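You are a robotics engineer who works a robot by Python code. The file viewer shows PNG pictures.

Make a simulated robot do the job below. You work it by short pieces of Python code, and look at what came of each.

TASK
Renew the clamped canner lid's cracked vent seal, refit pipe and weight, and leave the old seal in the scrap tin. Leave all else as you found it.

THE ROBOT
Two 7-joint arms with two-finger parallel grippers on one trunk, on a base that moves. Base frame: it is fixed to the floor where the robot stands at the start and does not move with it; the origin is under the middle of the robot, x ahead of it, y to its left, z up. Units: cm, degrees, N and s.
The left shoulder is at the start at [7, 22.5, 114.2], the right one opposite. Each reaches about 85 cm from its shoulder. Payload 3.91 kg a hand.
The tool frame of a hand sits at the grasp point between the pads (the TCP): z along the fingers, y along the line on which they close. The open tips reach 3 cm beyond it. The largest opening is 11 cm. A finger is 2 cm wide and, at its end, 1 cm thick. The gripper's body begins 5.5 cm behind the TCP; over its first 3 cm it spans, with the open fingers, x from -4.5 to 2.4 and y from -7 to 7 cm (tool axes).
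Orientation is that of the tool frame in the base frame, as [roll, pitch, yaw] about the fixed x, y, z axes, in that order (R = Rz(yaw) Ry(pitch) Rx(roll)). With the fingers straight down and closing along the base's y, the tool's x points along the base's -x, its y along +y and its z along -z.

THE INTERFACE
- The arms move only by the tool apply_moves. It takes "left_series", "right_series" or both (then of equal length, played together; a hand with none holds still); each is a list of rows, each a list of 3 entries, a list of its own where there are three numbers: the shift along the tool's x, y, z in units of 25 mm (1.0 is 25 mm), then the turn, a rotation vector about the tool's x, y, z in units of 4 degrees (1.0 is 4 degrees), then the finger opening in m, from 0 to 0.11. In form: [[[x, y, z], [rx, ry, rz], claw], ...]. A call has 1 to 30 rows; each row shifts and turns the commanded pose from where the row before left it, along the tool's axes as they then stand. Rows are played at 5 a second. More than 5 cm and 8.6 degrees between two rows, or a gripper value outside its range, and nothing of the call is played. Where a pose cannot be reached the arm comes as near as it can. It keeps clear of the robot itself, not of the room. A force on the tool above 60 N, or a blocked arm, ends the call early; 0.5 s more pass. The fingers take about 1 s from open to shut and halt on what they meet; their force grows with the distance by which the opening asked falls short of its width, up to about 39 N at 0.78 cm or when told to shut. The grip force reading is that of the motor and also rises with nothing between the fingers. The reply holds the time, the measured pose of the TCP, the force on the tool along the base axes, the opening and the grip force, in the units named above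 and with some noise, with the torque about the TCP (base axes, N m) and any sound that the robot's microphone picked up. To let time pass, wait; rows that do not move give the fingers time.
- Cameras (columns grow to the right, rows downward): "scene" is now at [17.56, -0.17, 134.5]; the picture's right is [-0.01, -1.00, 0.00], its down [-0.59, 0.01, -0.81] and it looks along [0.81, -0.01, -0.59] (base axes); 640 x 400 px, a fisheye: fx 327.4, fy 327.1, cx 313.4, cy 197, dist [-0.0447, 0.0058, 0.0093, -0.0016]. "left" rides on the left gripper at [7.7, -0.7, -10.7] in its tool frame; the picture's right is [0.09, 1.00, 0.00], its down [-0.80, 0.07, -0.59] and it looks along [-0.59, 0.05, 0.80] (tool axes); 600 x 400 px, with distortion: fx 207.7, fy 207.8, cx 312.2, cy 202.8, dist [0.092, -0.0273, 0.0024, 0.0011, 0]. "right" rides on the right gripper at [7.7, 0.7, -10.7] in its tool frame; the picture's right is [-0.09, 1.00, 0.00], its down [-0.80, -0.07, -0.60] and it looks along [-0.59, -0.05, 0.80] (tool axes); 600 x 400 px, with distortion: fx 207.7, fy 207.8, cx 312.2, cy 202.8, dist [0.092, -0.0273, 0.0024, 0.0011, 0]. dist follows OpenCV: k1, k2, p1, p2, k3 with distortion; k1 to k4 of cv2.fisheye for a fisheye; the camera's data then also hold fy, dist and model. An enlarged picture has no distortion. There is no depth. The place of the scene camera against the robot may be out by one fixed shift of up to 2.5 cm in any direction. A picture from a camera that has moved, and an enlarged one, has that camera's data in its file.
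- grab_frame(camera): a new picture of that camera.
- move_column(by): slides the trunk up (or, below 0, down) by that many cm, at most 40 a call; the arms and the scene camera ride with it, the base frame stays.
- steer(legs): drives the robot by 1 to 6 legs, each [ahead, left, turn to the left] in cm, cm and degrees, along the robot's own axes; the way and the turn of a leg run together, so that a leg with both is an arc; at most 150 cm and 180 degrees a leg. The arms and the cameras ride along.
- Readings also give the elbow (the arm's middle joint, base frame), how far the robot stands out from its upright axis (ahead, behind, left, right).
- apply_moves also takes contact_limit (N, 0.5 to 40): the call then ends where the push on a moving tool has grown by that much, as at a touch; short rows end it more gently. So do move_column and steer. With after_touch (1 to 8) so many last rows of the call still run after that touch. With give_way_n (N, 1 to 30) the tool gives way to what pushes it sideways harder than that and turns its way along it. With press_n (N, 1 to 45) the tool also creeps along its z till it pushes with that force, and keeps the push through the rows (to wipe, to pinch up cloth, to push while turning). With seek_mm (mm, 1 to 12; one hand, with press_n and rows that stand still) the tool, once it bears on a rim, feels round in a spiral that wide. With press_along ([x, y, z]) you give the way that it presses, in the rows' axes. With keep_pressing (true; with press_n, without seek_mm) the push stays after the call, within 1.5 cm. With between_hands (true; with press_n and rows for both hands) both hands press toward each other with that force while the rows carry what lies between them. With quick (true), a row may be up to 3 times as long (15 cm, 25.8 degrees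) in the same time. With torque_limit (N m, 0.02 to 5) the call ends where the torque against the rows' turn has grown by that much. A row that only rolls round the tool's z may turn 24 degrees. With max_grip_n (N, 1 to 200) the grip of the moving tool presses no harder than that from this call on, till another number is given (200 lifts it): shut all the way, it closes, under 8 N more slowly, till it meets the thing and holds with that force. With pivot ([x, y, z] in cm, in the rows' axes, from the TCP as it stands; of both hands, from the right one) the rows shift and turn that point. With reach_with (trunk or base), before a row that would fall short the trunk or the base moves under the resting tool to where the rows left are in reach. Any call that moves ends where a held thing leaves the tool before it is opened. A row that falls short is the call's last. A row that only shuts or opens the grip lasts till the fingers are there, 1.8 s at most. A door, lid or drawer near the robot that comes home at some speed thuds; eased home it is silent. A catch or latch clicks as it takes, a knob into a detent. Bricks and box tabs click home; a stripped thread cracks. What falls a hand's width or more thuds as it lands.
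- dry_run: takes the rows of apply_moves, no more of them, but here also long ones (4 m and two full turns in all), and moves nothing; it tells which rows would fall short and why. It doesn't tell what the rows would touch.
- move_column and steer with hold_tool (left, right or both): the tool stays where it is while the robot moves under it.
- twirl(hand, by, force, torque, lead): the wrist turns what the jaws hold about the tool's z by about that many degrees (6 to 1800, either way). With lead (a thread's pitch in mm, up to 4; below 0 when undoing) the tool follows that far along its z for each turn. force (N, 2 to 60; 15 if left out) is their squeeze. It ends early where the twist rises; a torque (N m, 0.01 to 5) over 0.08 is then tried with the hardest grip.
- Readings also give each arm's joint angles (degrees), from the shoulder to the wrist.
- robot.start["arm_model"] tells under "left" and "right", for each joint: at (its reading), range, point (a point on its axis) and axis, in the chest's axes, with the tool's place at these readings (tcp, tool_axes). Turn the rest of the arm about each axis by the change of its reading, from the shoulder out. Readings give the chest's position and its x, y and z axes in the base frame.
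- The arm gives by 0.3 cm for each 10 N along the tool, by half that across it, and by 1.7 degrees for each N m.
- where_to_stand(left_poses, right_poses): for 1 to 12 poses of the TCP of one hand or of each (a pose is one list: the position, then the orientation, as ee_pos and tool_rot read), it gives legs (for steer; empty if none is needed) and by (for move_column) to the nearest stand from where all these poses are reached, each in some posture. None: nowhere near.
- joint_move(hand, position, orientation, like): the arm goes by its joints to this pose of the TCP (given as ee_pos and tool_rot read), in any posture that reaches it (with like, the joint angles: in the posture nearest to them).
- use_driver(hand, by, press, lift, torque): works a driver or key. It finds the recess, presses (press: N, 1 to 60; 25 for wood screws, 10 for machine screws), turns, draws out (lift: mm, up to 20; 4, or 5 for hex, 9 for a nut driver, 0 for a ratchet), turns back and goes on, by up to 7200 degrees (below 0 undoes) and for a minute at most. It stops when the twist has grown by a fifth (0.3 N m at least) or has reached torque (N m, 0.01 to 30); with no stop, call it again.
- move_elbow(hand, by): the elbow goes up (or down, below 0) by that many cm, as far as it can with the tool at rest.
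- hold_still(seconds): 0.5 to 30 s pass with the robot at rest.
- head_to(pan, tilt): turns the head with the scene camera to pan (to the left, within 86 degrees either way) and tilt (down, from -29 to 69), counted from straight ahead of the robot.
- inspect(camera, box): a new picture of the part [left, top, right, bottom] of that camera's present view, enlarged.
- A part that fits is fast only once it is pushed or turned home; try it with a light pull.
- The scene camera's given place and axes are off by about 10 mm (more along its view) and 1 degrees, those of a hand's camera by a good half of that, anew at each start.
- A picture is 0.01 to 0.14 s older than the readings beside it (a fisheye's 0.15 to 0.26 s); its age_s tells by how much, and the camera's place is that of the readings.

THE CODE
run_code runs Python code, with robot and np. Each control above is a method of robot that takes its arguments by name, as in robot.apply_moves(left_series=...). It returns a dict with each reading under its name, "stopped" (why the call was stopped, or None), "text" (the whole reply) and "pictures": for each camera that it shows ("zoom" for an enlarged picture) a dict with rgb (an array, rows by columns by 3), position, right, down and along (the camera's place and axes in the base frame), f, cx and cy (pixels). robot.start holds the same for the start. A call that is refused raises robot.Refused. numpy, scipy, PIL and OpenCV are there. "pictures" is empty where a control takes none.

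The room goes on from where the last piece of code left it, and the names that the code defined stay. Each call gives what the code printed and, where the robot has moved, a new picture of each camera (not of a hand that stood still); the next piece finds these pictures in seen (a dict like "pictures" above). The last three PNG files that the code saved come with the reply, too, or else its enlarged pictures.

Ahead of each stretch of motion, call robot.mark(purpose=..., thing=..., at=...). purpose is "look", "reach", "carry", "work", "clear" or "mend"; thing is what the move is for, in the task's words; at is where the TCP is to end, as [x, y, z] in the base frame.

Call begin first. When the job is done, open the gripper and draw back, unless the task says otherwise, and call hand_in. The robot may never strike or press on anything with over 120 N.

Request:
begin()

```text
The code runs in /workdir/runs/start0.
time: 0.0
left_ee_pos: [52.03, 18.77, 108.51]
left_tool_rot: [-180.0, 0.0, 180.0]
left_ft_force: [-0.9, 0.5, -0.8]
left_moment: [0.02, 0.03, 0.0]
left_width: 10.97
left_grasp_force: 0.0
left_joint angles: [138.6, 26.2, -126.1, 86.2, -83.7, 42.7, 138.4]
left_elbow: [26.14, 34.46, 134.11]
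right_ee_pos: [42.1, -13.91, 106.73]
right_tool_rot: [-180.0, -0.1, 179.9]
right_ft_force: [0.5, -0.3, 0.1]
right_moment: [0.0, 0.01, 0.03]
right_width: 11.02
right_grasp_force: 0.1
right_joint angles: [138.3, 34.7, -111.8, 111.3, -83.7, 38.5, 161.1]
right_elbow: [24.88, -38.16, 133.0]
trunk travel left (down, up): [-63.7, 30.3]
robot x, y, heading: [0.19, -0.25, 0.1]
stands out: [57.2, 26.5, 42.3, 45.3]
chest position: [0.52, -0.05, 114.18]
chest axes: [[1.0, 0.0, -0.0041], [0.0, 1.0, 0.0], [0.0041, 0.0, 1.0]]
head pan, tilt: [-0.8, 35.8]
at 0 s; pictures: scene, right, left
```

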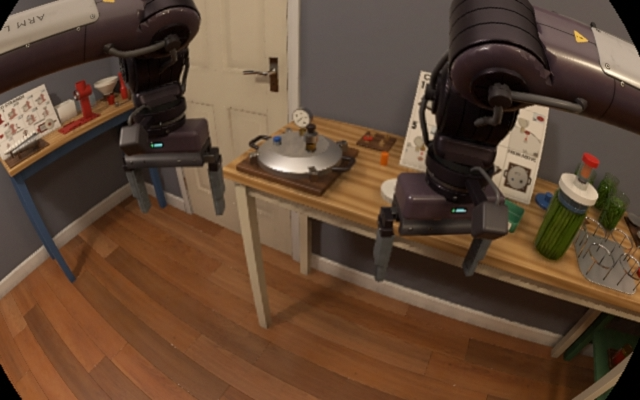

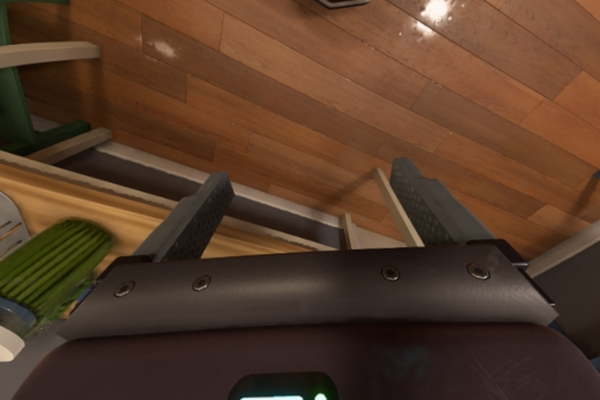

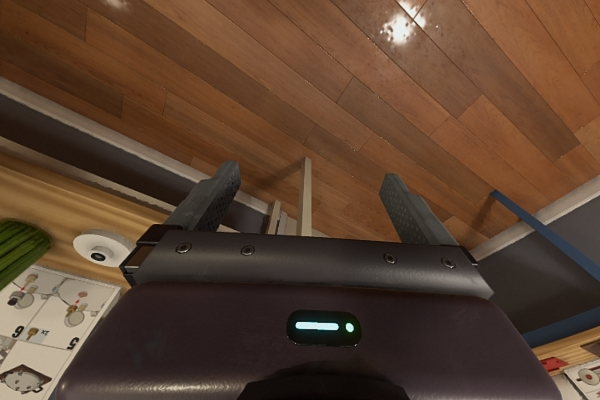

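```python
print(robot.start.keys())
print(robot.start['arm_model'])
from PIL import Image
def sv(p,name): Image.fromarray(np.asarray(p['rgb']).astype('uint8')).save(name)
r=robot.inspect(camera='scene',box=[230,90,410,210]); print(r['text']); print({k:v for k,v in r['pictures']['zoom'].items() if k!='rgb'}); sv(r['pictures']['zoom'],'a.png')
r=robot.inspect(camera='scene',box=[380,60,640,300]); sv(r['pictures']['zoom'],'b.png')
r=robot.inspect(camera='left',box=[0,200,200,400]); sv(r['pictures']['zoom'],'c.png')
print({k:v for k,v in robot.start['pictures']['scene'].items() if k!='rgb'})
```

```text
dict_keys(['stopped', 'text', 'time', 'left_ee_pos', 'left_tool_rot', 'left_ft_force', 'left_moment', 'left_width', 'left_grasp_force', 'left_joint angles', 'left_elbow', 'right_ee_pos', 'right_tool_rot', 'right_ft_force', 'right_moment', 'right_width', 'right_grasp_force', 'right_joint angles', 'right_elbow', 'trunk travel left (down, up)', 'robot x, y, heading', 'stands out', 'chest position', 'chest axes', 'head pan, tilt', 'pictures', 'arm_model'])
{'left': {'at': [138.56, 26.18, -126.1, 86.18, -83.75, 42.66, 138.37], 'range': [[-66.0, 170.0], [-23.0, 147.0], [-147.0, 147.0], [2.0, 144.0], [-84.0, 84.0], [-115.0, 115.0], [-172.0, 172.0]], 'point': [[6.53, 15.5, 0.05], [6.53, 22.5, 0.05], [11.86, 26.47, 6.12], [25.63, 34.28, 20.06], [47.12, 15.48, 19.29], [50.96, 18.85, 13.8], [51.0, 18.85, 8.3]], 'axis': [[0.0, -1.0, 0.0], [-0.7523, 0.0, 0.6588], [-0.5912, -0.4412, -0.6751], [0.4366, 0.5288, -0.7279], [-0.5448, -0.4884, -0.6816], [-0.6642, 0.7476, -0.0048], [-0.0073, 0.0, 1.0]], 'slides': [False, False, False, False, False, False, False], 'tcp': [51.1, 18.85, -5.2], 'tool_axes': [[-1.0, 0.0002, -0.0073], [0.0002, 1.0, 0.0], [0.0073, 0.0, -1.0]]}, 'right': {'at': [138.28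, 34.74, -111.77, 111.3, -83.74, 38.54, 161.05], 'range': [[-66.0, 170.0], [-23.0, 147.0], [-147.0, 147.0], [2.0, 144.0], [-84.0, 84.0], [-115.0, 115.0], [-172.0, 172.0]], 'point': [[6.53, -15.5, 0.05], [6.53, -22.5, 0.05], [11.43, -27.63, 5.59], [24.12, -38.07, 18.82], [36.64, -12.42, 17.71], [41.1, -13.94, 11.87], [41.14, -13.94, 6.37]], 'axis': [[0.0, -1.0, 0.0], [0.7491, 0.0, -0.6624], [0.5443, -0.5699, 0.6156], [-0.5557, 0.3047, 0.7735], [0.7354, -0.2538, 0.6283], [0.3249, 0.9457, 0.0018], [0.0071, -0.0005, -1.0]], 'slides': [False, False, False, False, False, False, False], 'tcp': [41.24, -13.95, -7.13], 'tool_axes': [[-1.0, 0.0002, -0.0071], [0.0002, 1.0, -0.0005], [0.0071, -0.0005, -1.0]]}}
3.30 times; it has an f, cx and cy of its own
{'position': array([ 17.56,  -0.17, 134.5 ]), 'right': array([-1.440e-02, -9.999e-01,  1.000e-04]), 'down': array([-0.5887,  0.0084, -0.8083]), 'along': array([ 0.8082, -0.0117, -0.5888]), 'f': 1081.9, 'cx': 294.7, 'cy': 488.8, 'age_s': 0.183}
{'position': array([ 17.56,  -0.17, 134.5 ]), 'right': array([-1.440e-02, -9.999e-01,  1.000e-04]), 'down': array([-0.5887,  0.0084, -0.8083]), 'along': array([ 0.8082, -0.0117, -0.5888]), 'f': 327.4, 'cx': 313.4, 'cy': 197.0, 'fy': 327.1, 'dist': array([-0.0447,  0.0058,  0.0093, -0.0016]), 'model': 'fisheye', 'age_s': 0.183}
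at 0 s; pictures: a.png, b.png, c.png
```

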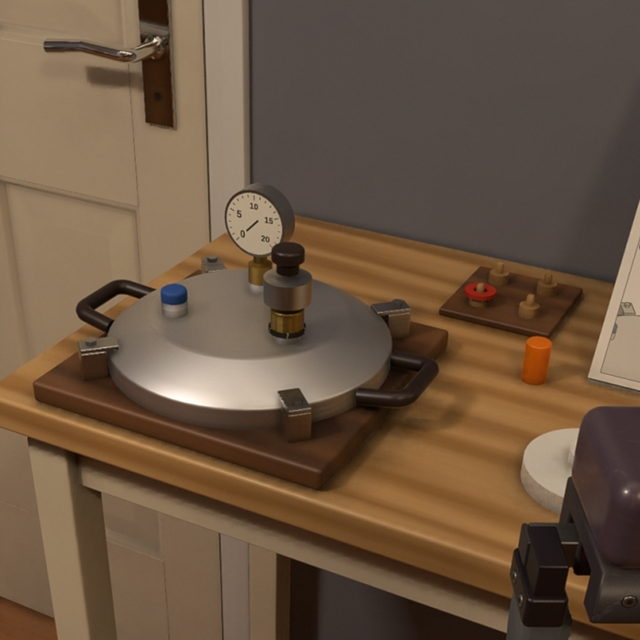

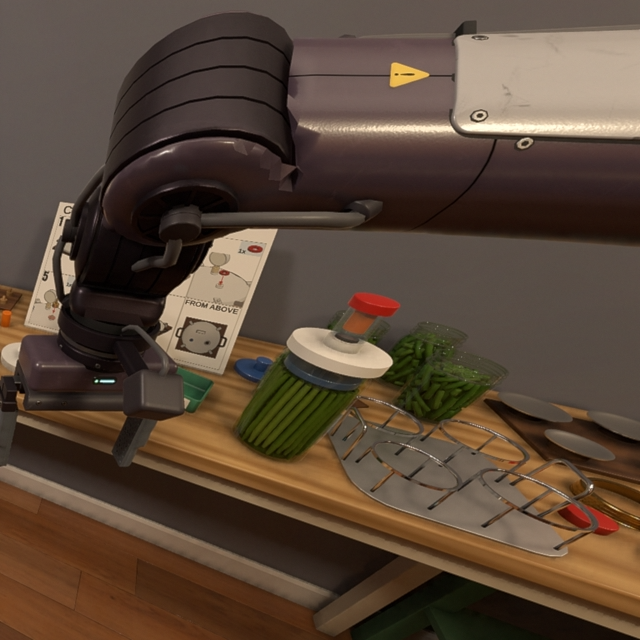

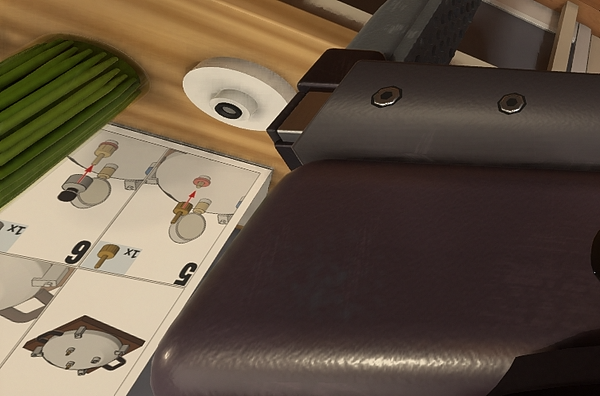

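```python
import cv2
from scipy.spatial.transform import Rotation as Rot
np.set_printoptions(precision=2,suppress=True)
def ray(p,u,v):
    f=p['f']; fy=p.get('fy',f)
    K=np.array([[f,0,p['cx']],[0,fy,p['cy']],[0,0,1.]])
    pt=np.array([[[u,v]]],float)
    if 'dist' in p and p['dist'] is not None:
        if p.get('model')=='fisheye':
            x,y=cv2.fisheye.undistortPoints(pt,K,np.array(p['dist'],float))[0,0]
        else:
            x,y=cv2.undistortPointsIter(pt,K,np.array(p['dist'],float),None,None,(3,100,1e-9))[0,0]
    else:
        x,y=(u-p['cx'])/f,(v-p['cy'])/fy
    d=x*np.array(p['right'])+y*np.array(p['down'])+np.array(p['along'])
    return np.array(p['position'],float),d/np.linalg.norm(d)
def onz(p,u,v,z):
    o,d=ray(p,u,v); return o+d*(z-o[2])/d[2]
def tri(obs):
    A=np.zeros((3,3));b=np.zeros(3)
    rs=[ray(*o) for o in obs]
    for o,d in rs:
        M=np.eye(3)-np.outer(d,d);A+=M;b+=M@o
    x=np.linalg.solve(A,b)
    return x,[float(np.linalg.norm(np.cross(x-o,d))) for o,d in rs]
def proj(p,X):
    d=np.array(X,float)-p['position']
    c=np.array([d@p['right'],d@p['down'],d@p['along']])
    f=p['f']; fy=p.get('fy',f)
    K=np.array([[f,0,p['cx']],[0,fy,p['cy']],[0,0,1.]])
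    if 'dist' in p and p['dist'] is not None:
        if p.get('model')=='fisheye':
            return cv2.fisheye.projectPoints(c.reshape(1,1,3),np.zeros(3),np.zeros(3),K,np.array(p['dist'],float))[0][0,0]
        return cv2.projectPoints(c.reshape(1,1,3),np.zeros(3),np.zeros(3),K,np.array(p['dist'],float))[0][0,0]
    return np.array([f*c[0]/c[2]+p['cx'],fy*c[1]/c[2]+p['cy']])
S0=robot.start['pictures']['scene']
print('foot',onz(S0,264,328,0), 'foot back',onz(S0,305,275,0))
for z in (72,75,78,81,85):
    print(z,[onz(S0,u,v,z) for u,v in [(224,168),(380,221),(620,301),(305,116),(303,150),(375,141),(513,212)]])
r=robot.inspect(camera='scene',box=[280,100,340,160]); sv(r['pictures']['zoom'],'a.png'); Z0a=r['pictures']['zoom']
r=robot.inspect(camera='scene',box=[345,115,405,175]); sv(r['pictures']['zoom'],'b.png'); Z0b=r['pictures']['zoom']
r=robot.inspect(camera='scene',box=[0,60,140,200]); sv(r['pictures']['zoom'],'c.png')
```

```text
foot [97.5  21.97  0.  ] foot back [131.39   2.67   0.  ]
72 [array([122.71,  32.54,  72.  ]), array([ 90.85, -21.17,  72.  ]), array([ 46.98, -96.01,  72.  ]), array([173.54,   1.86,  72.  ]), array([136.01,   2.36,  72.  ]), array([144.65, -28.99,  72.  ]), array([ 93.33, -71.85,  72.  ])]
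75 [array([117.66,  30.97,  75.  ]), array([ 87.33, -20.16,  75.  ]), array([ 45.57, -91.41,  75.  ]), array([166.05,   1.76,  75.  ]), array([130.32,   2.24,  75.  ]), array([138.55, -27.6 ,  75.  ]), array([ 89.69, -68.41,  75.  ])]
78 [array([112.61,  29.4 ,  78.  ]), array([ 83.82, -19.16,  78.  ]), array([ 44.16, -86.81,  78.  ]), array([158.57,   1.66,  78.  ]), array([124.64,   2.12,  78.  ]), array([132.45, -26.22,  78.  ]), array([ 86.05, -64.97,  78.  ])]
81 [array([107.57,  27.83,  81.  ]), array([ 80.3 , -18.15,  81.  ]), array([ 42.75, -82.21,  81.  ]), array([151.08,   1.56,  81.  ]), array([118.95,   2.  ,  81.  ]), array([126.35, -24.84,  81.  ]), array([ 82.42, -61.53,  81.  ])]
85 [array([100.84,  25.73,  85.  ]), array([ 75.61, -16.8 ,  85.  ]), array([ 40.86, -76.08,  85.  ]), array([141.1 ,   1.43,  85.  ]), array([111.37,   1.84,  85.  ]), array([118.21, -22.99,  85.  ]), array([ 77.57, -56.94,  85.  ])]
at 0 s; pictures: a.png, b.png, c.png
```

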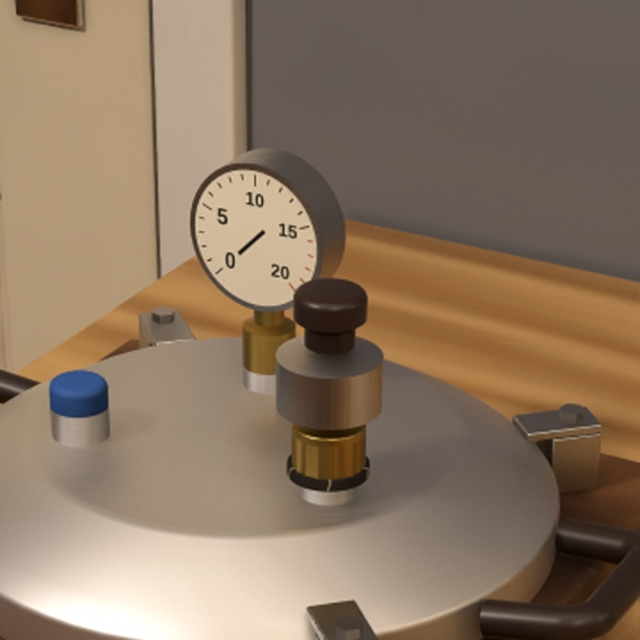

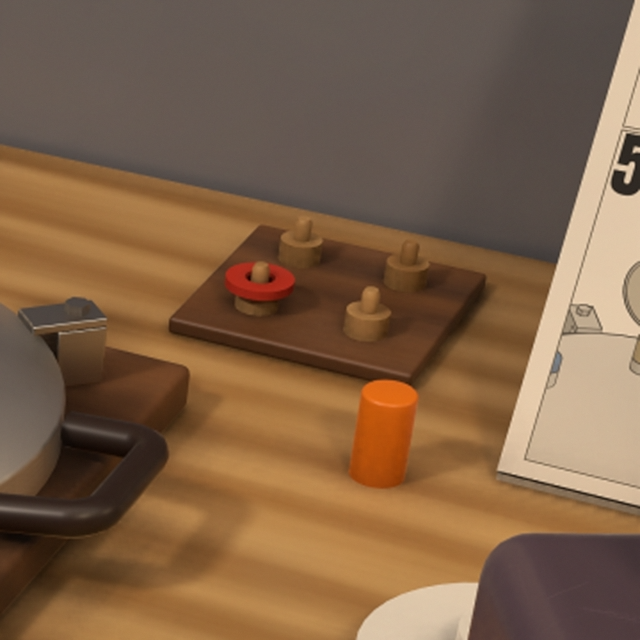

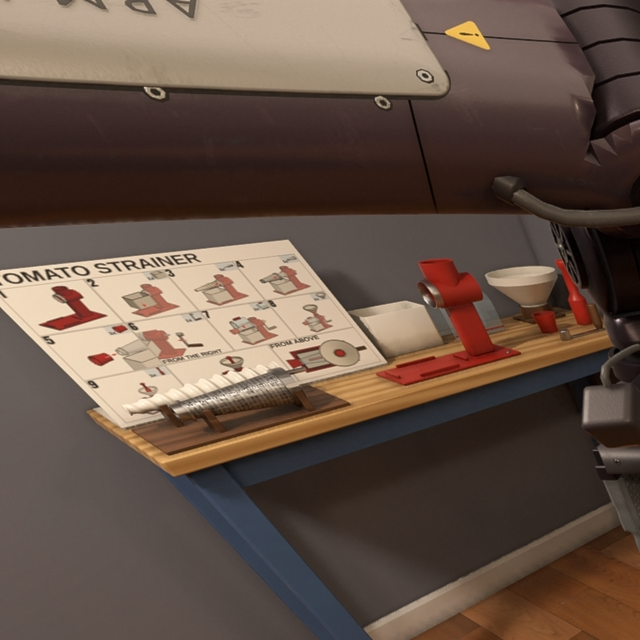

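```python
r=robot.inspect(camera='scene',box=[480,160,570,250]); sv(r['pictures']['zoom'],'a.png'); Z0c=r['pictures']['zoom']
r=robot.inspect(camera='scene',box=[360,150,440,230]); sv(r['pictures']['zoom'],'b.png'); Z0d=r['pictures']['zoom']
r=robot.inspect(camera='scene',box=[200,130,400,330]); sv(r['pictures']['zoom'],'c.png'); Z0e=r['pictures']['zoom']
L0=robot.start['pictures']['left'];R0=robot.start['pictures']['right']
print(tri([(S0,264,328),(L0,307,157),(R0,377,168)]))
```

```text
(array([95.42, 20.41,  4.04]), [0.94796352555151, 0.6396289646280141, 0.3431665461610002])
at 0 s; pictures: a.png, b.png, c.png
```

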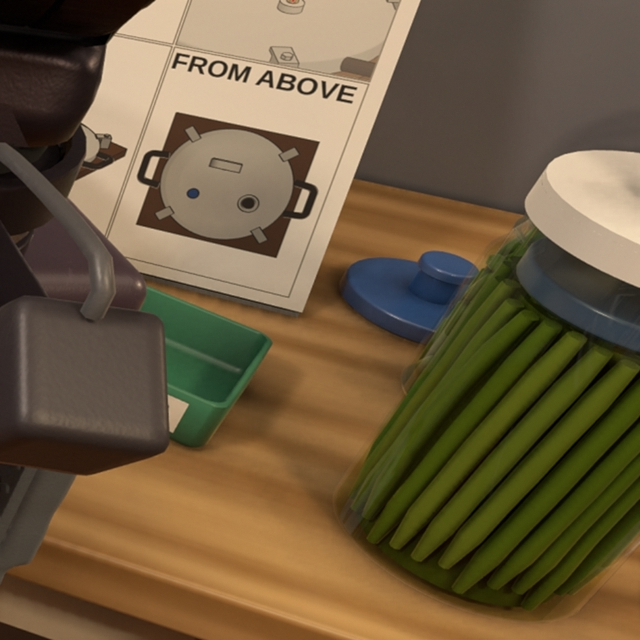

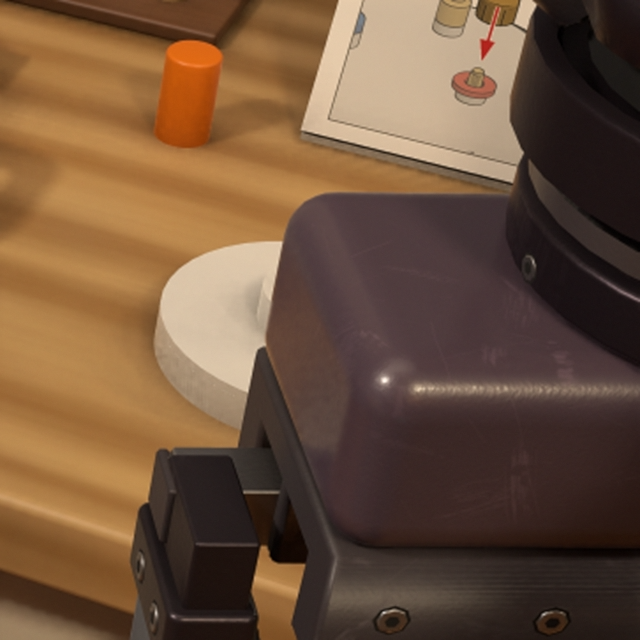

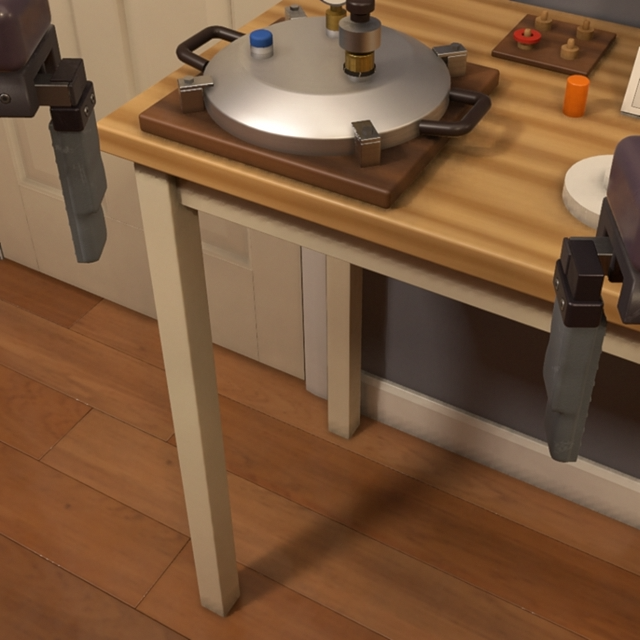

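```python
from scipy.optimize import least_squares
AM=robot.start['arm_model']
def fk(hand,q,all=False):
    m=AM[hand]; T=np.eye(4); pts=[]
    for i in range(7):
        a=np.array(m['axis'][i]);p=np.array(m['point'][i])
        pts.append(T[:3,:3]@p+T[:3,3])
        R=Rot.from_rotvec(a/np.linalg.norm(a)*np.radians(q[i]-m['at'][i])).as_matrix()
        Ti=np.eye(4);Ti[:3,:3]=R;Ti[:3,3]=p-R@p
        T=T@Ti
    pos=T[:3,:3]@np.array(m['tcp'])+T[:3,3]; R=T[:3,:3]@np.array(m['tool_axes']).T
    return (pos,R,pts) if all else (pos,R)
def Rdown(yaw): return Rot.from_euler('xyz',[180,0,180+yaw],degrees=True).as_matrix()
def ik(hand,pos,R,q0=None):
    m=AM[hand]; q0=np.array(m['at'] if q0 is None else q0,float); lo,hi=np.array(m['range']).T
    q0=np.clip(q0,lo+.5,hi-.5)
    def f(q):
        p,Rq=fk(hand,q)
        return np.r_[p-pos,Rot.from_matrix(Rq@R.T).as_rotvec()*30,0.02*((q-(lo+hi)/2)/((hi-lo)/2))**3]
    s=least_squares(f,q0,bounds=(lo,hi)); return s.x,np.linalg.norm(s.fun[:6])
for up in (0,10,20,28):
    print('up',up)
    for hand,P,yaw in [('left',(50,10,95),-30),('right',(50,10,99),30),('right',(68,2,90),20),('right',(56,-42,93),-20)]:
        q,e=ik(hand,np.array(P)-[0.5,0,114.2+up],Rdown(yaw)); print(hand,P,q.round(0),round(e,2),fk(hand,q,True)[2][3])
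for z in (84,86,88):
    P=[onz(S0,224,168,z),onz(Z0a,328,497,z+6),onz(Z0b,259,280,z+2.5),onz(Z0c,170,400,z),onz(Z0a,268,385,z+6)]
    print(z,[(round(p[0]*.862-p[1]*.507,1),round(p[0]*.507+p[1]*.862,1)) for p in P])
```

```text
up 0
left (50, 10, 95) [ 123.   21. -123.   96.  -67.   29.  132.] 0.0 [31.01 31.56 14.98]
right (50, 10, 99) [ 124.  -14. -120.   66.  -68.   45.  140.] 0.0 [ 30.89 -13.59  15.26]
right (68, 2, 90) [ 100.  -20. -147.   25.  -59.   56.  129.] 3.31 [ 34.18 -11.08   3.1 ]
right (56, -42, 93) [ 118.   46. -132.   67.  -77.   26.  127.] 0.0 [ 26.62 -42.9    9.23]
up 10
left (50, 10, 95) [ 107.   22. -120.   93.  -66.   15.  130.] 0.0 [34.02 32.11  7.54]
right (50, 10, 99) [ 108.  -13. -117.   65.  -69.   29.  139.] 0.0 [ 34.21 -14.11   8.29]
right (68, 2, 90) [  88.  -20. -147.   20.  -54.   48.  130.] 3.9 [ 34.17 -10.98  -2.7 ]
right (56, -42, 93) [  99.   48. -119.   64.  -73.   15.  126.] 0.0 [ 27.64 -43.76   2.6 ]
up 20
left (50, 10, 95) [  89.   22. -114.   83.  -66.    2.  122.] 0.0 [35.09 31.82 -1.13]
right (50, 10, 99) [  91.  -14. -113.   55.  -71.   14.  131.] 0.0 [ 35.25 -13.6   -0.29]
right (68, 2, 90) [  76.  -20. -147.   15.  -47.   41.  131.] 5.79 [ 33.22 -11.29  -8.07]
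right (56, -42, 93) [  80.   45. -105.   52.  -68.    7.  120.] 0.0 [ 28.72 -42.29  -4.45]
up 28
left (50, 10, 95) [  74.   20. -106.   71.  -65.   -8.  112.] 0.0 [34.12 30.77 -8.57]
right (50, 10, 99) [  74.  -17. -104.   39.  -73.   -3.  117.] 0.0 [ 33.52 -12.04  -8.1 ]
right (68, 2, 90) [  68.  -19. -147.   12.  -41.   35.  132.] 8.22 [ 31.97 -11.78 -11.86]
right (56, -42, 93) [ 66.  35. -95.  33. -64.   5. 110.] 0.0 [ 29.96 -38.24 -10.32]
84 [(np.float64(75.1), np.float64(74.6)), (np.float64(86.8), np.float64(50.2)), (np.float64(111.1), np.float64(41.9)), (np.float64(91.0), np.float64(-8.8)), (np.float64(94.1), np.float64(57.4))]
86 [(np.float64(72.7), np.float64(72.0)), (np.float64(83.5), np.float64(48.4)), (np.float64(107.1), np.float64(40.5)), (np.float64(88.0), np.float64(-8.1)), (np.float64(90.5), np.float64(55.2))]
88 [(np.float64(70.3), np.float64(69.4)), (np.float64(80.3), np.float64(46.5)), (np.float64(103.1), np.float64(39.1)), (np.float64(85.0), np.float64(-7.4)), (np.float64(87.0), np.float64(53.0))]
at 0 s; pictures: none, as the robot has not moved
```

```python
th=np.radians(-30.5); U=np.array([np.cos(th),np.sin(th)]);W=np.array([-np.sin(th),np.cos(th)])
goal=38.5*U+45*W; d=goal-np.array([0.19,-0.25]); turn=-30.6
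a=np.radians(-(turn/2+0.1)); v=np.array([[np.cos(a),-np.sin(a)],[np.sin(a),np.cos(a)]])@d/np.sinc(turn/360)
print(goal,v)
robot.mark(purpose='reach',thing='canner lid',at=[*(goal+42*U-14*W),114.7])
r=robot.move_column(by=8); 
r=robot.steer(legs=[[float(v[0]),float(v[1]),turn]]); print(r['text'])
```

```text
[56.01 19.23] [49.35 33.84]
time: 5.9
left_ee_pos: [111.6, 9.29, 116.54]
left_tool_rot: [179.9, -0.2, 149.7]
left_ft_force: [-0.8, 0.8, -1.2]
left_moment: [0.0, 0.03, 0.02]
left_width: 10.97
left_grasp_force: 0.0
left_joint angles: [138.5, 26.1, -126.2, 86.2, -83.8, 42.7, 138.3]
left_elbow: [97.05, 35.66, 142.29]
right_ee_pos: [86.51, -14.03, 114.64]
right_tool_rot: [-179.9, -0.2, 149.7]
right_ft_force: [0.6, 0.0, -0.2]
right_moment: [0.02, 0.02, 0.0]
right_width: 11.02
right_grasp_force: 0.0
right_joint angles: [138.2, 34.7, -111.8, 111.3, -83.7, 38.5, 161.0]
right_elbow: [59.41, -26.34, 140.86]
trunk travel left (down, up): [-71.7, 22.3]
robot x, y, heading: [57.06, 19.4, -30.3]
stands out: [57.4, 26.5, 42.3, 45.3]
chest position: [57.56, 18.98, 122.18]
chest axes: [[0.8635, -0.5043, -0.0047], [0.5043, 0.8635, -0.0002], [0.0041, -0.0022, 1.0]]
head pan, tilt: [-0.8, 35.8]
at 6 s; pictures: scene, right, left
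```

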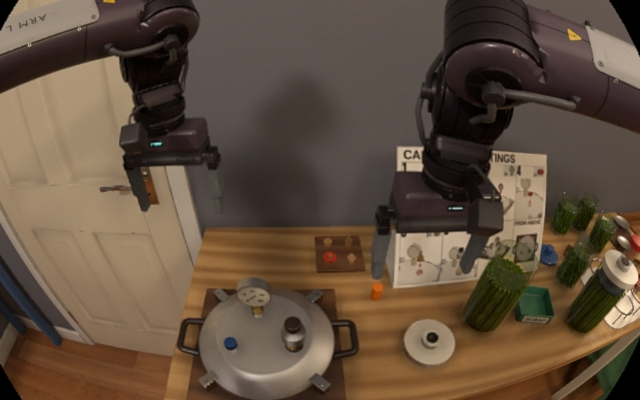

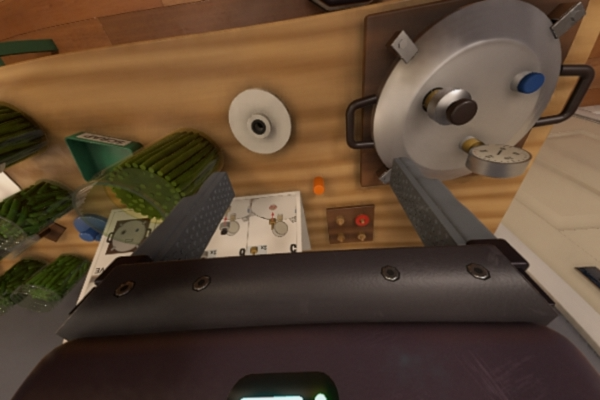

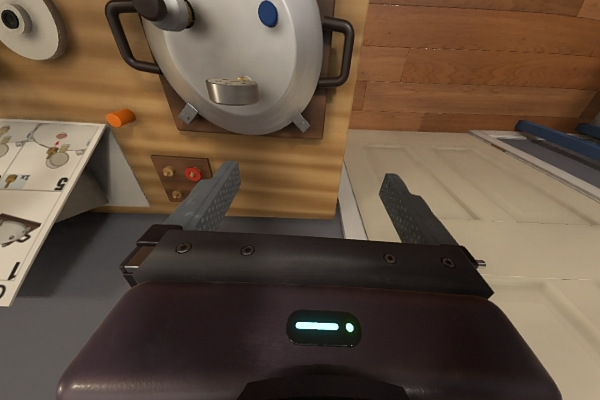

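```python
S1,L1,R1=seen['scene'],seen['left'],seen['right']; last=r
def zoom(cam,box,name):
    p=robot.inspect(camera=cam,box=[int(round(b)) for b in box])['pictures']['zoom']; sv(p,name); return p
Z1s=zoom('scene',[262,302,322,362],'a.png')
Z1r=zoom('right',[410,70,490,150],'b.png')
Z1l=zoom('left',[125,0,205,60],'c.png')
for p in (Z1s,Z1r,Z1l): print({k:v for k,v in p.items() if k!='rgb'},p['rgb'].shape)
```

```text
{'position': array([ 72.3 ,  10.27, 142.51]), 'right': array([-0.52, -0.86,  0.  ]), 'down': array([-0.5 ,  0.3 , -0.81]), 'along': array([ 0.69, -0.42, -0.59]), 'f': 2387.5, 'cx': 495.3, 'cy': -754.3, 'age_s': 0.176} (640, 640, 3)
{'position': array([ 80.18,  -9.54, 125.37]), 'right': array([ 0.58,  0.82, -0.  ]), 'down': array([ 0.66, -0.47,  0.59]), 'along': array([ 0.48, -0.34, -0.81]), 'f': 1065.3, 'cx': -373.3, 'cy': 654.5, 'age_s': 0.03} (396, 600, 3)
{'position': array([104.53,  12.76, 127.26]), 'right': array([0.43, 0.9 , 0.  ]), 'down': array([ 0.73, -0.34,  0.59]), 'along': array([ 0.54, -0.25, -0.81]), 'f': 1449.6, 'cx': 1267.5, 'cy': 1335.1, 'age_s': 0.049} (396, 600, 3)
at 6 s; pictures: a.png, b.png, c.png
```

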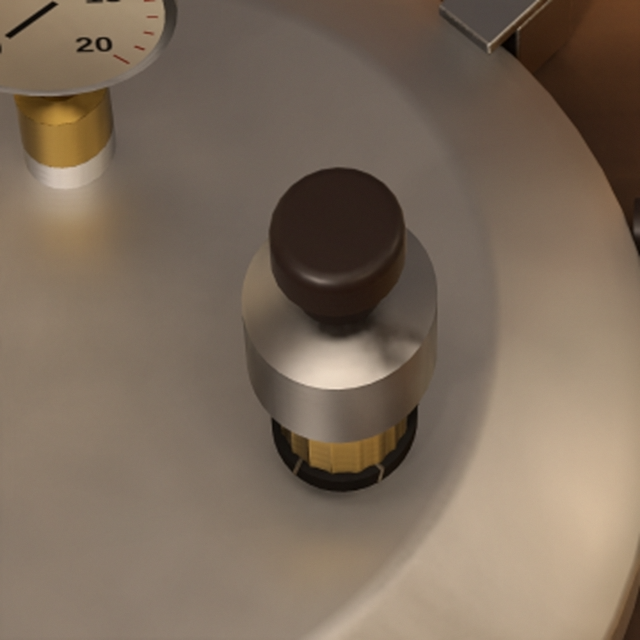

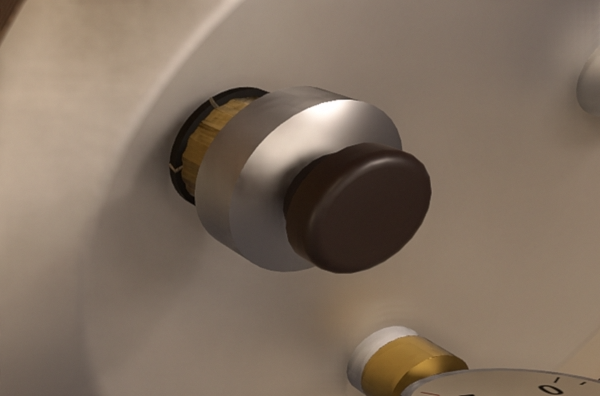

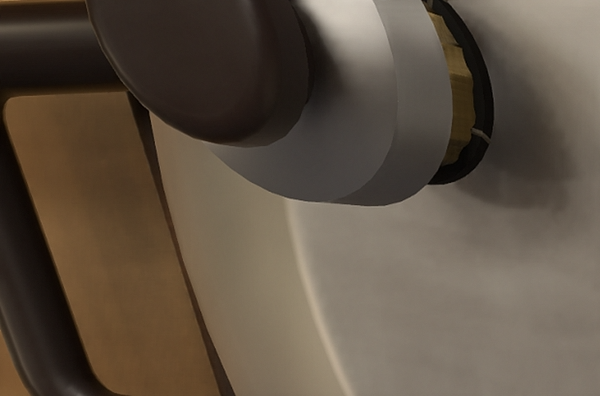

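```python
Z1a=zoom('scene',[385,140,555,295],'a.png')
Z1b=zoom('scene',[500,272,570,337],'b.png')
Z1c=zoom('right',[190,180,320,265],'c.png')
```

```text
at 6 s; pictures: a.png, b.png, c.png
```

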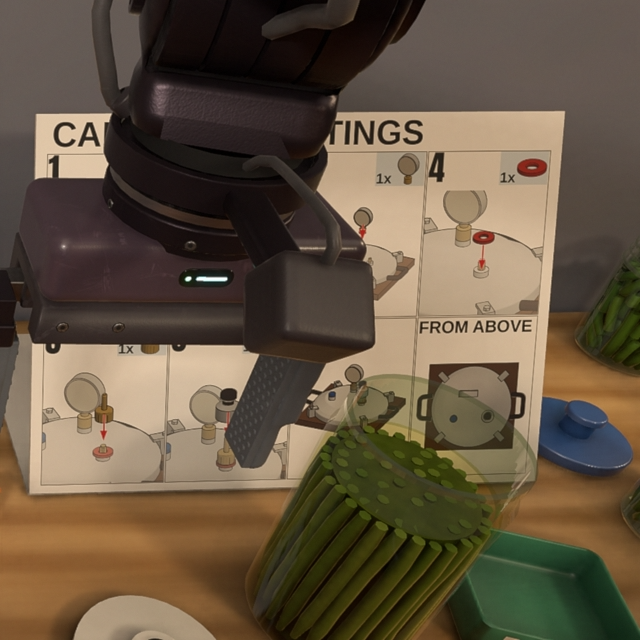

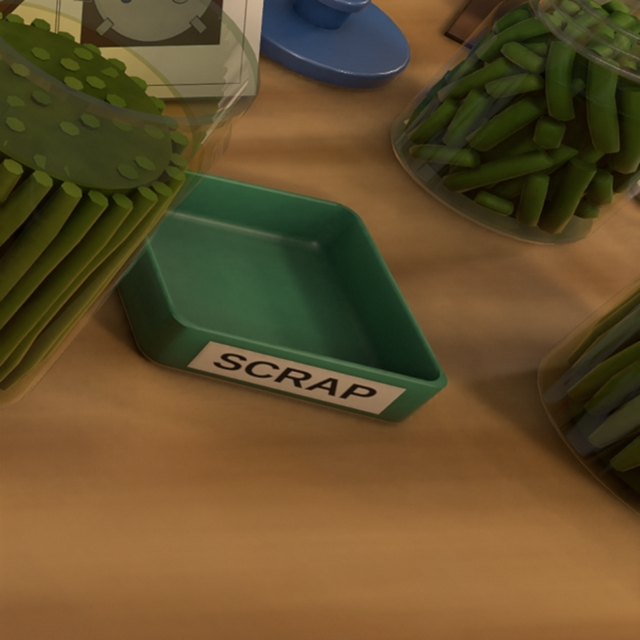

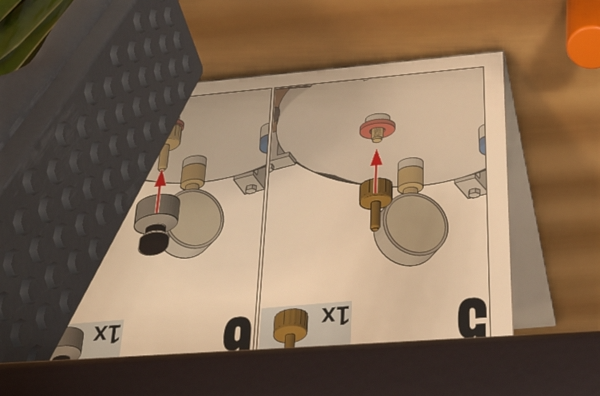

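```python
_=zoom('scene',[398,232,448,282],'a.png')
_=zoom('scene',[508,162,558,222],'b.png')
_=zoom('left',[10,115,100,195],'c.png')
```

```text
at 6 s; pictures: a.png, b.png, c.png
```

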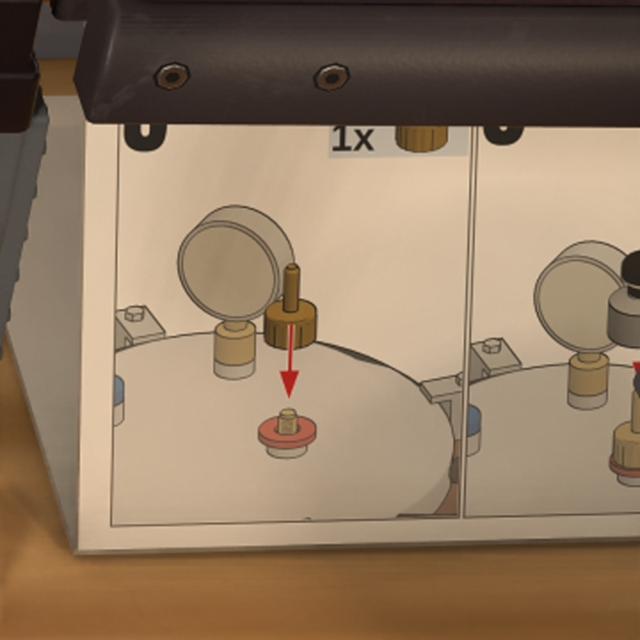

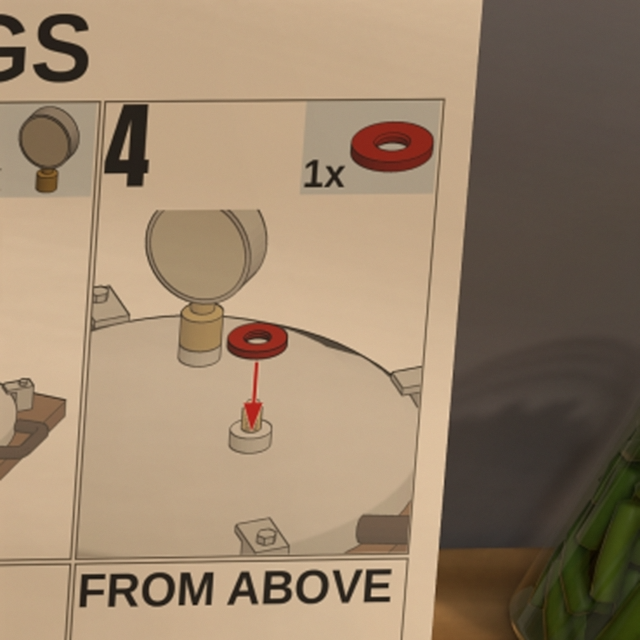

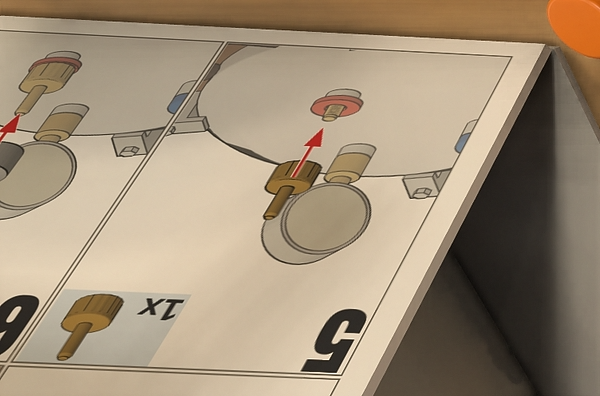

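```python
P1s=zoom('scene',[308,228,392,308],'a.png')
P1r=zoom('right',[300,170,400,250],'b.png')
P1l=zoom('left',[95,95,225,210],'c.png')
```

```text
at 6 s; pictures: a.png, b.png, c.png
```

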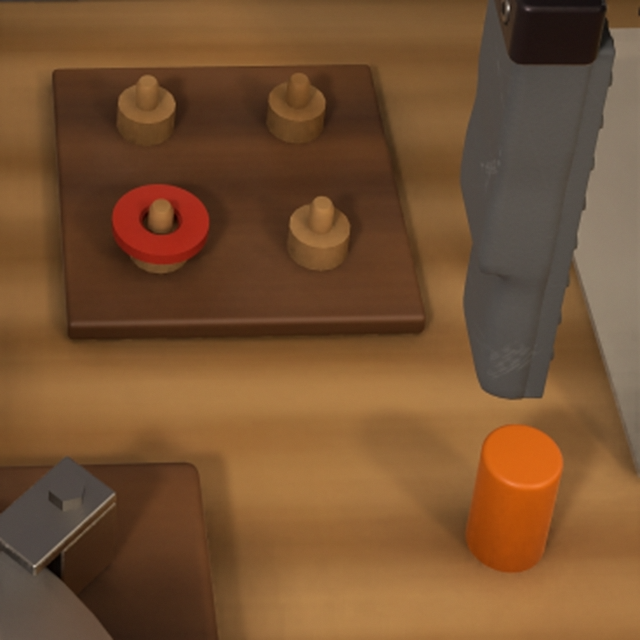

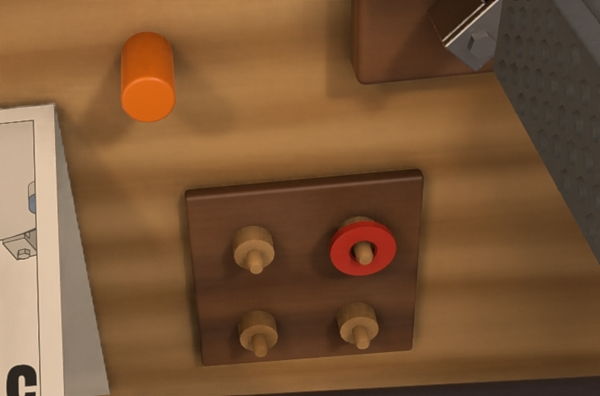

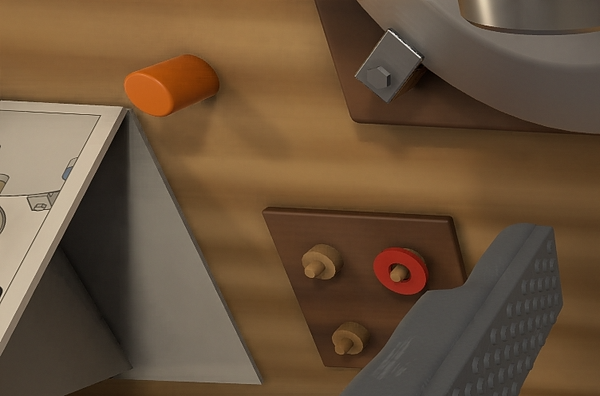

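```python
Q1s=zoom('scene',[190,265,350,400],'a.png')
Q1r=zoom('right',[350,0,600,200],'b.png')
Q1l=zoom('left',[160,0,350,150],'c.png')
```

```text
at 6 s; pictures: a.png, b.png, c.png
```

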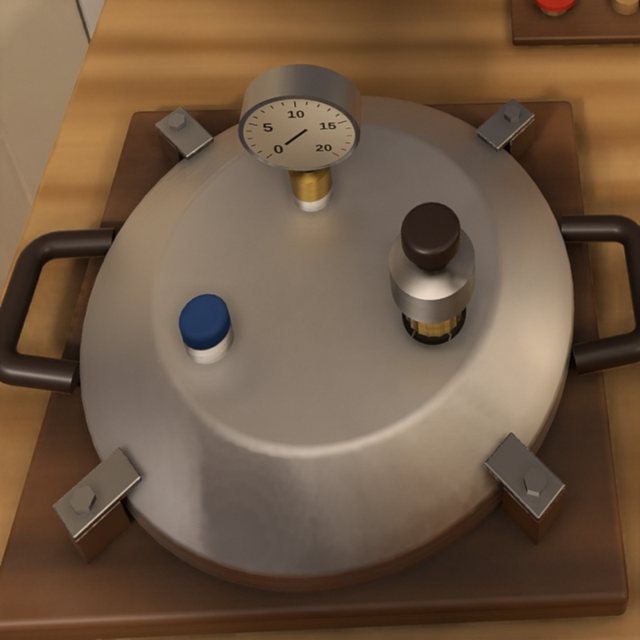

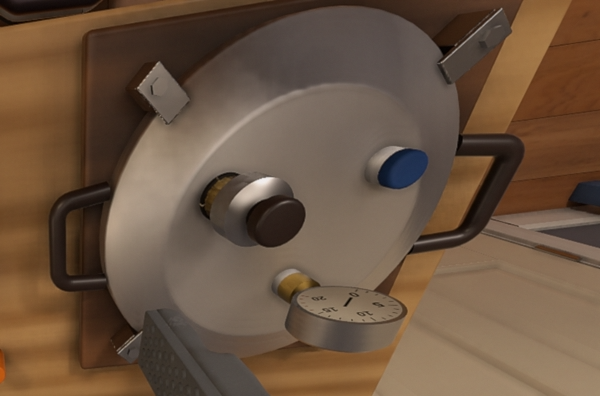

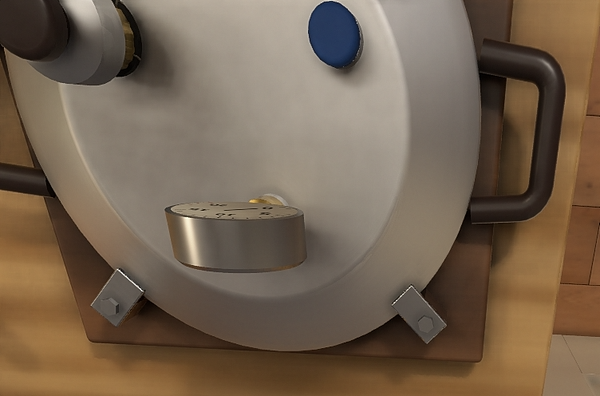

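```python
F1ra=zoom('right',[170,160,260,220],'a.png')
F1rb=zoom('right',[370,145,460,205],'b.png')
F1rs=zoom('scene',[360,180,500,300],'c.png')
```

```text
at 6 s; pictures: a.png, b.png, c.png
```

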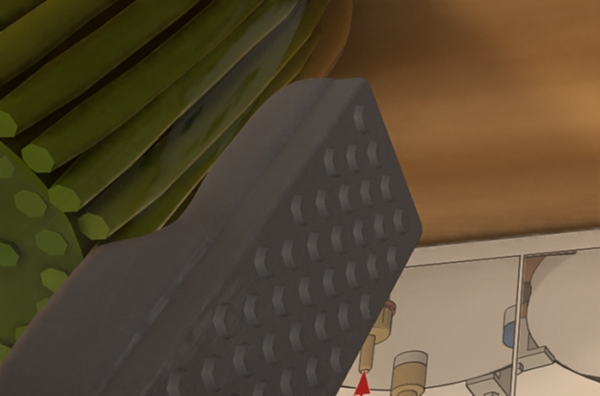

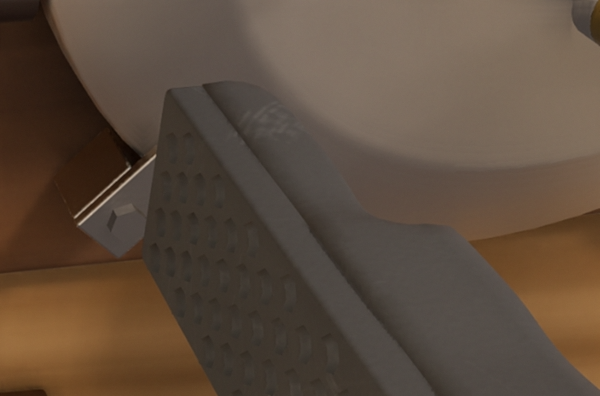

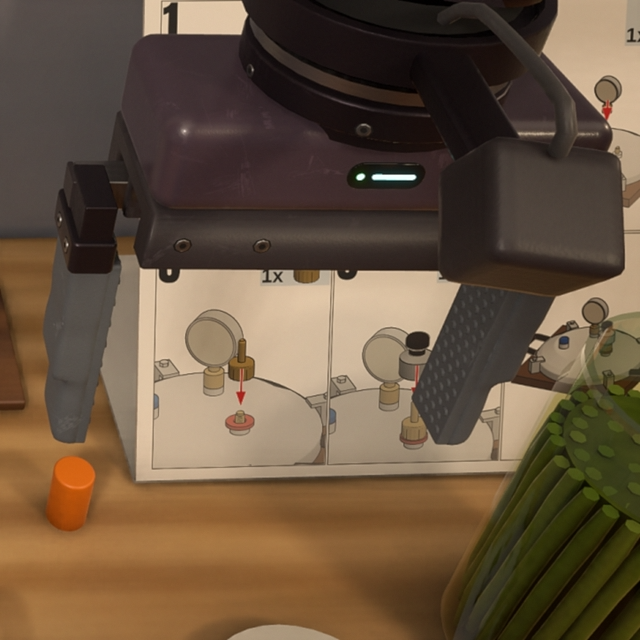

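```python
F1la=zoom('left',[180,150,270,210],'a.png')
F1lb=zoom('left',[355,162,445,222],'b.png')
F1ls=zoom('scene',[115,120,235,230],'c.png')
```

```text
at 6 s; pictures: a.png, b.png, c.png
```

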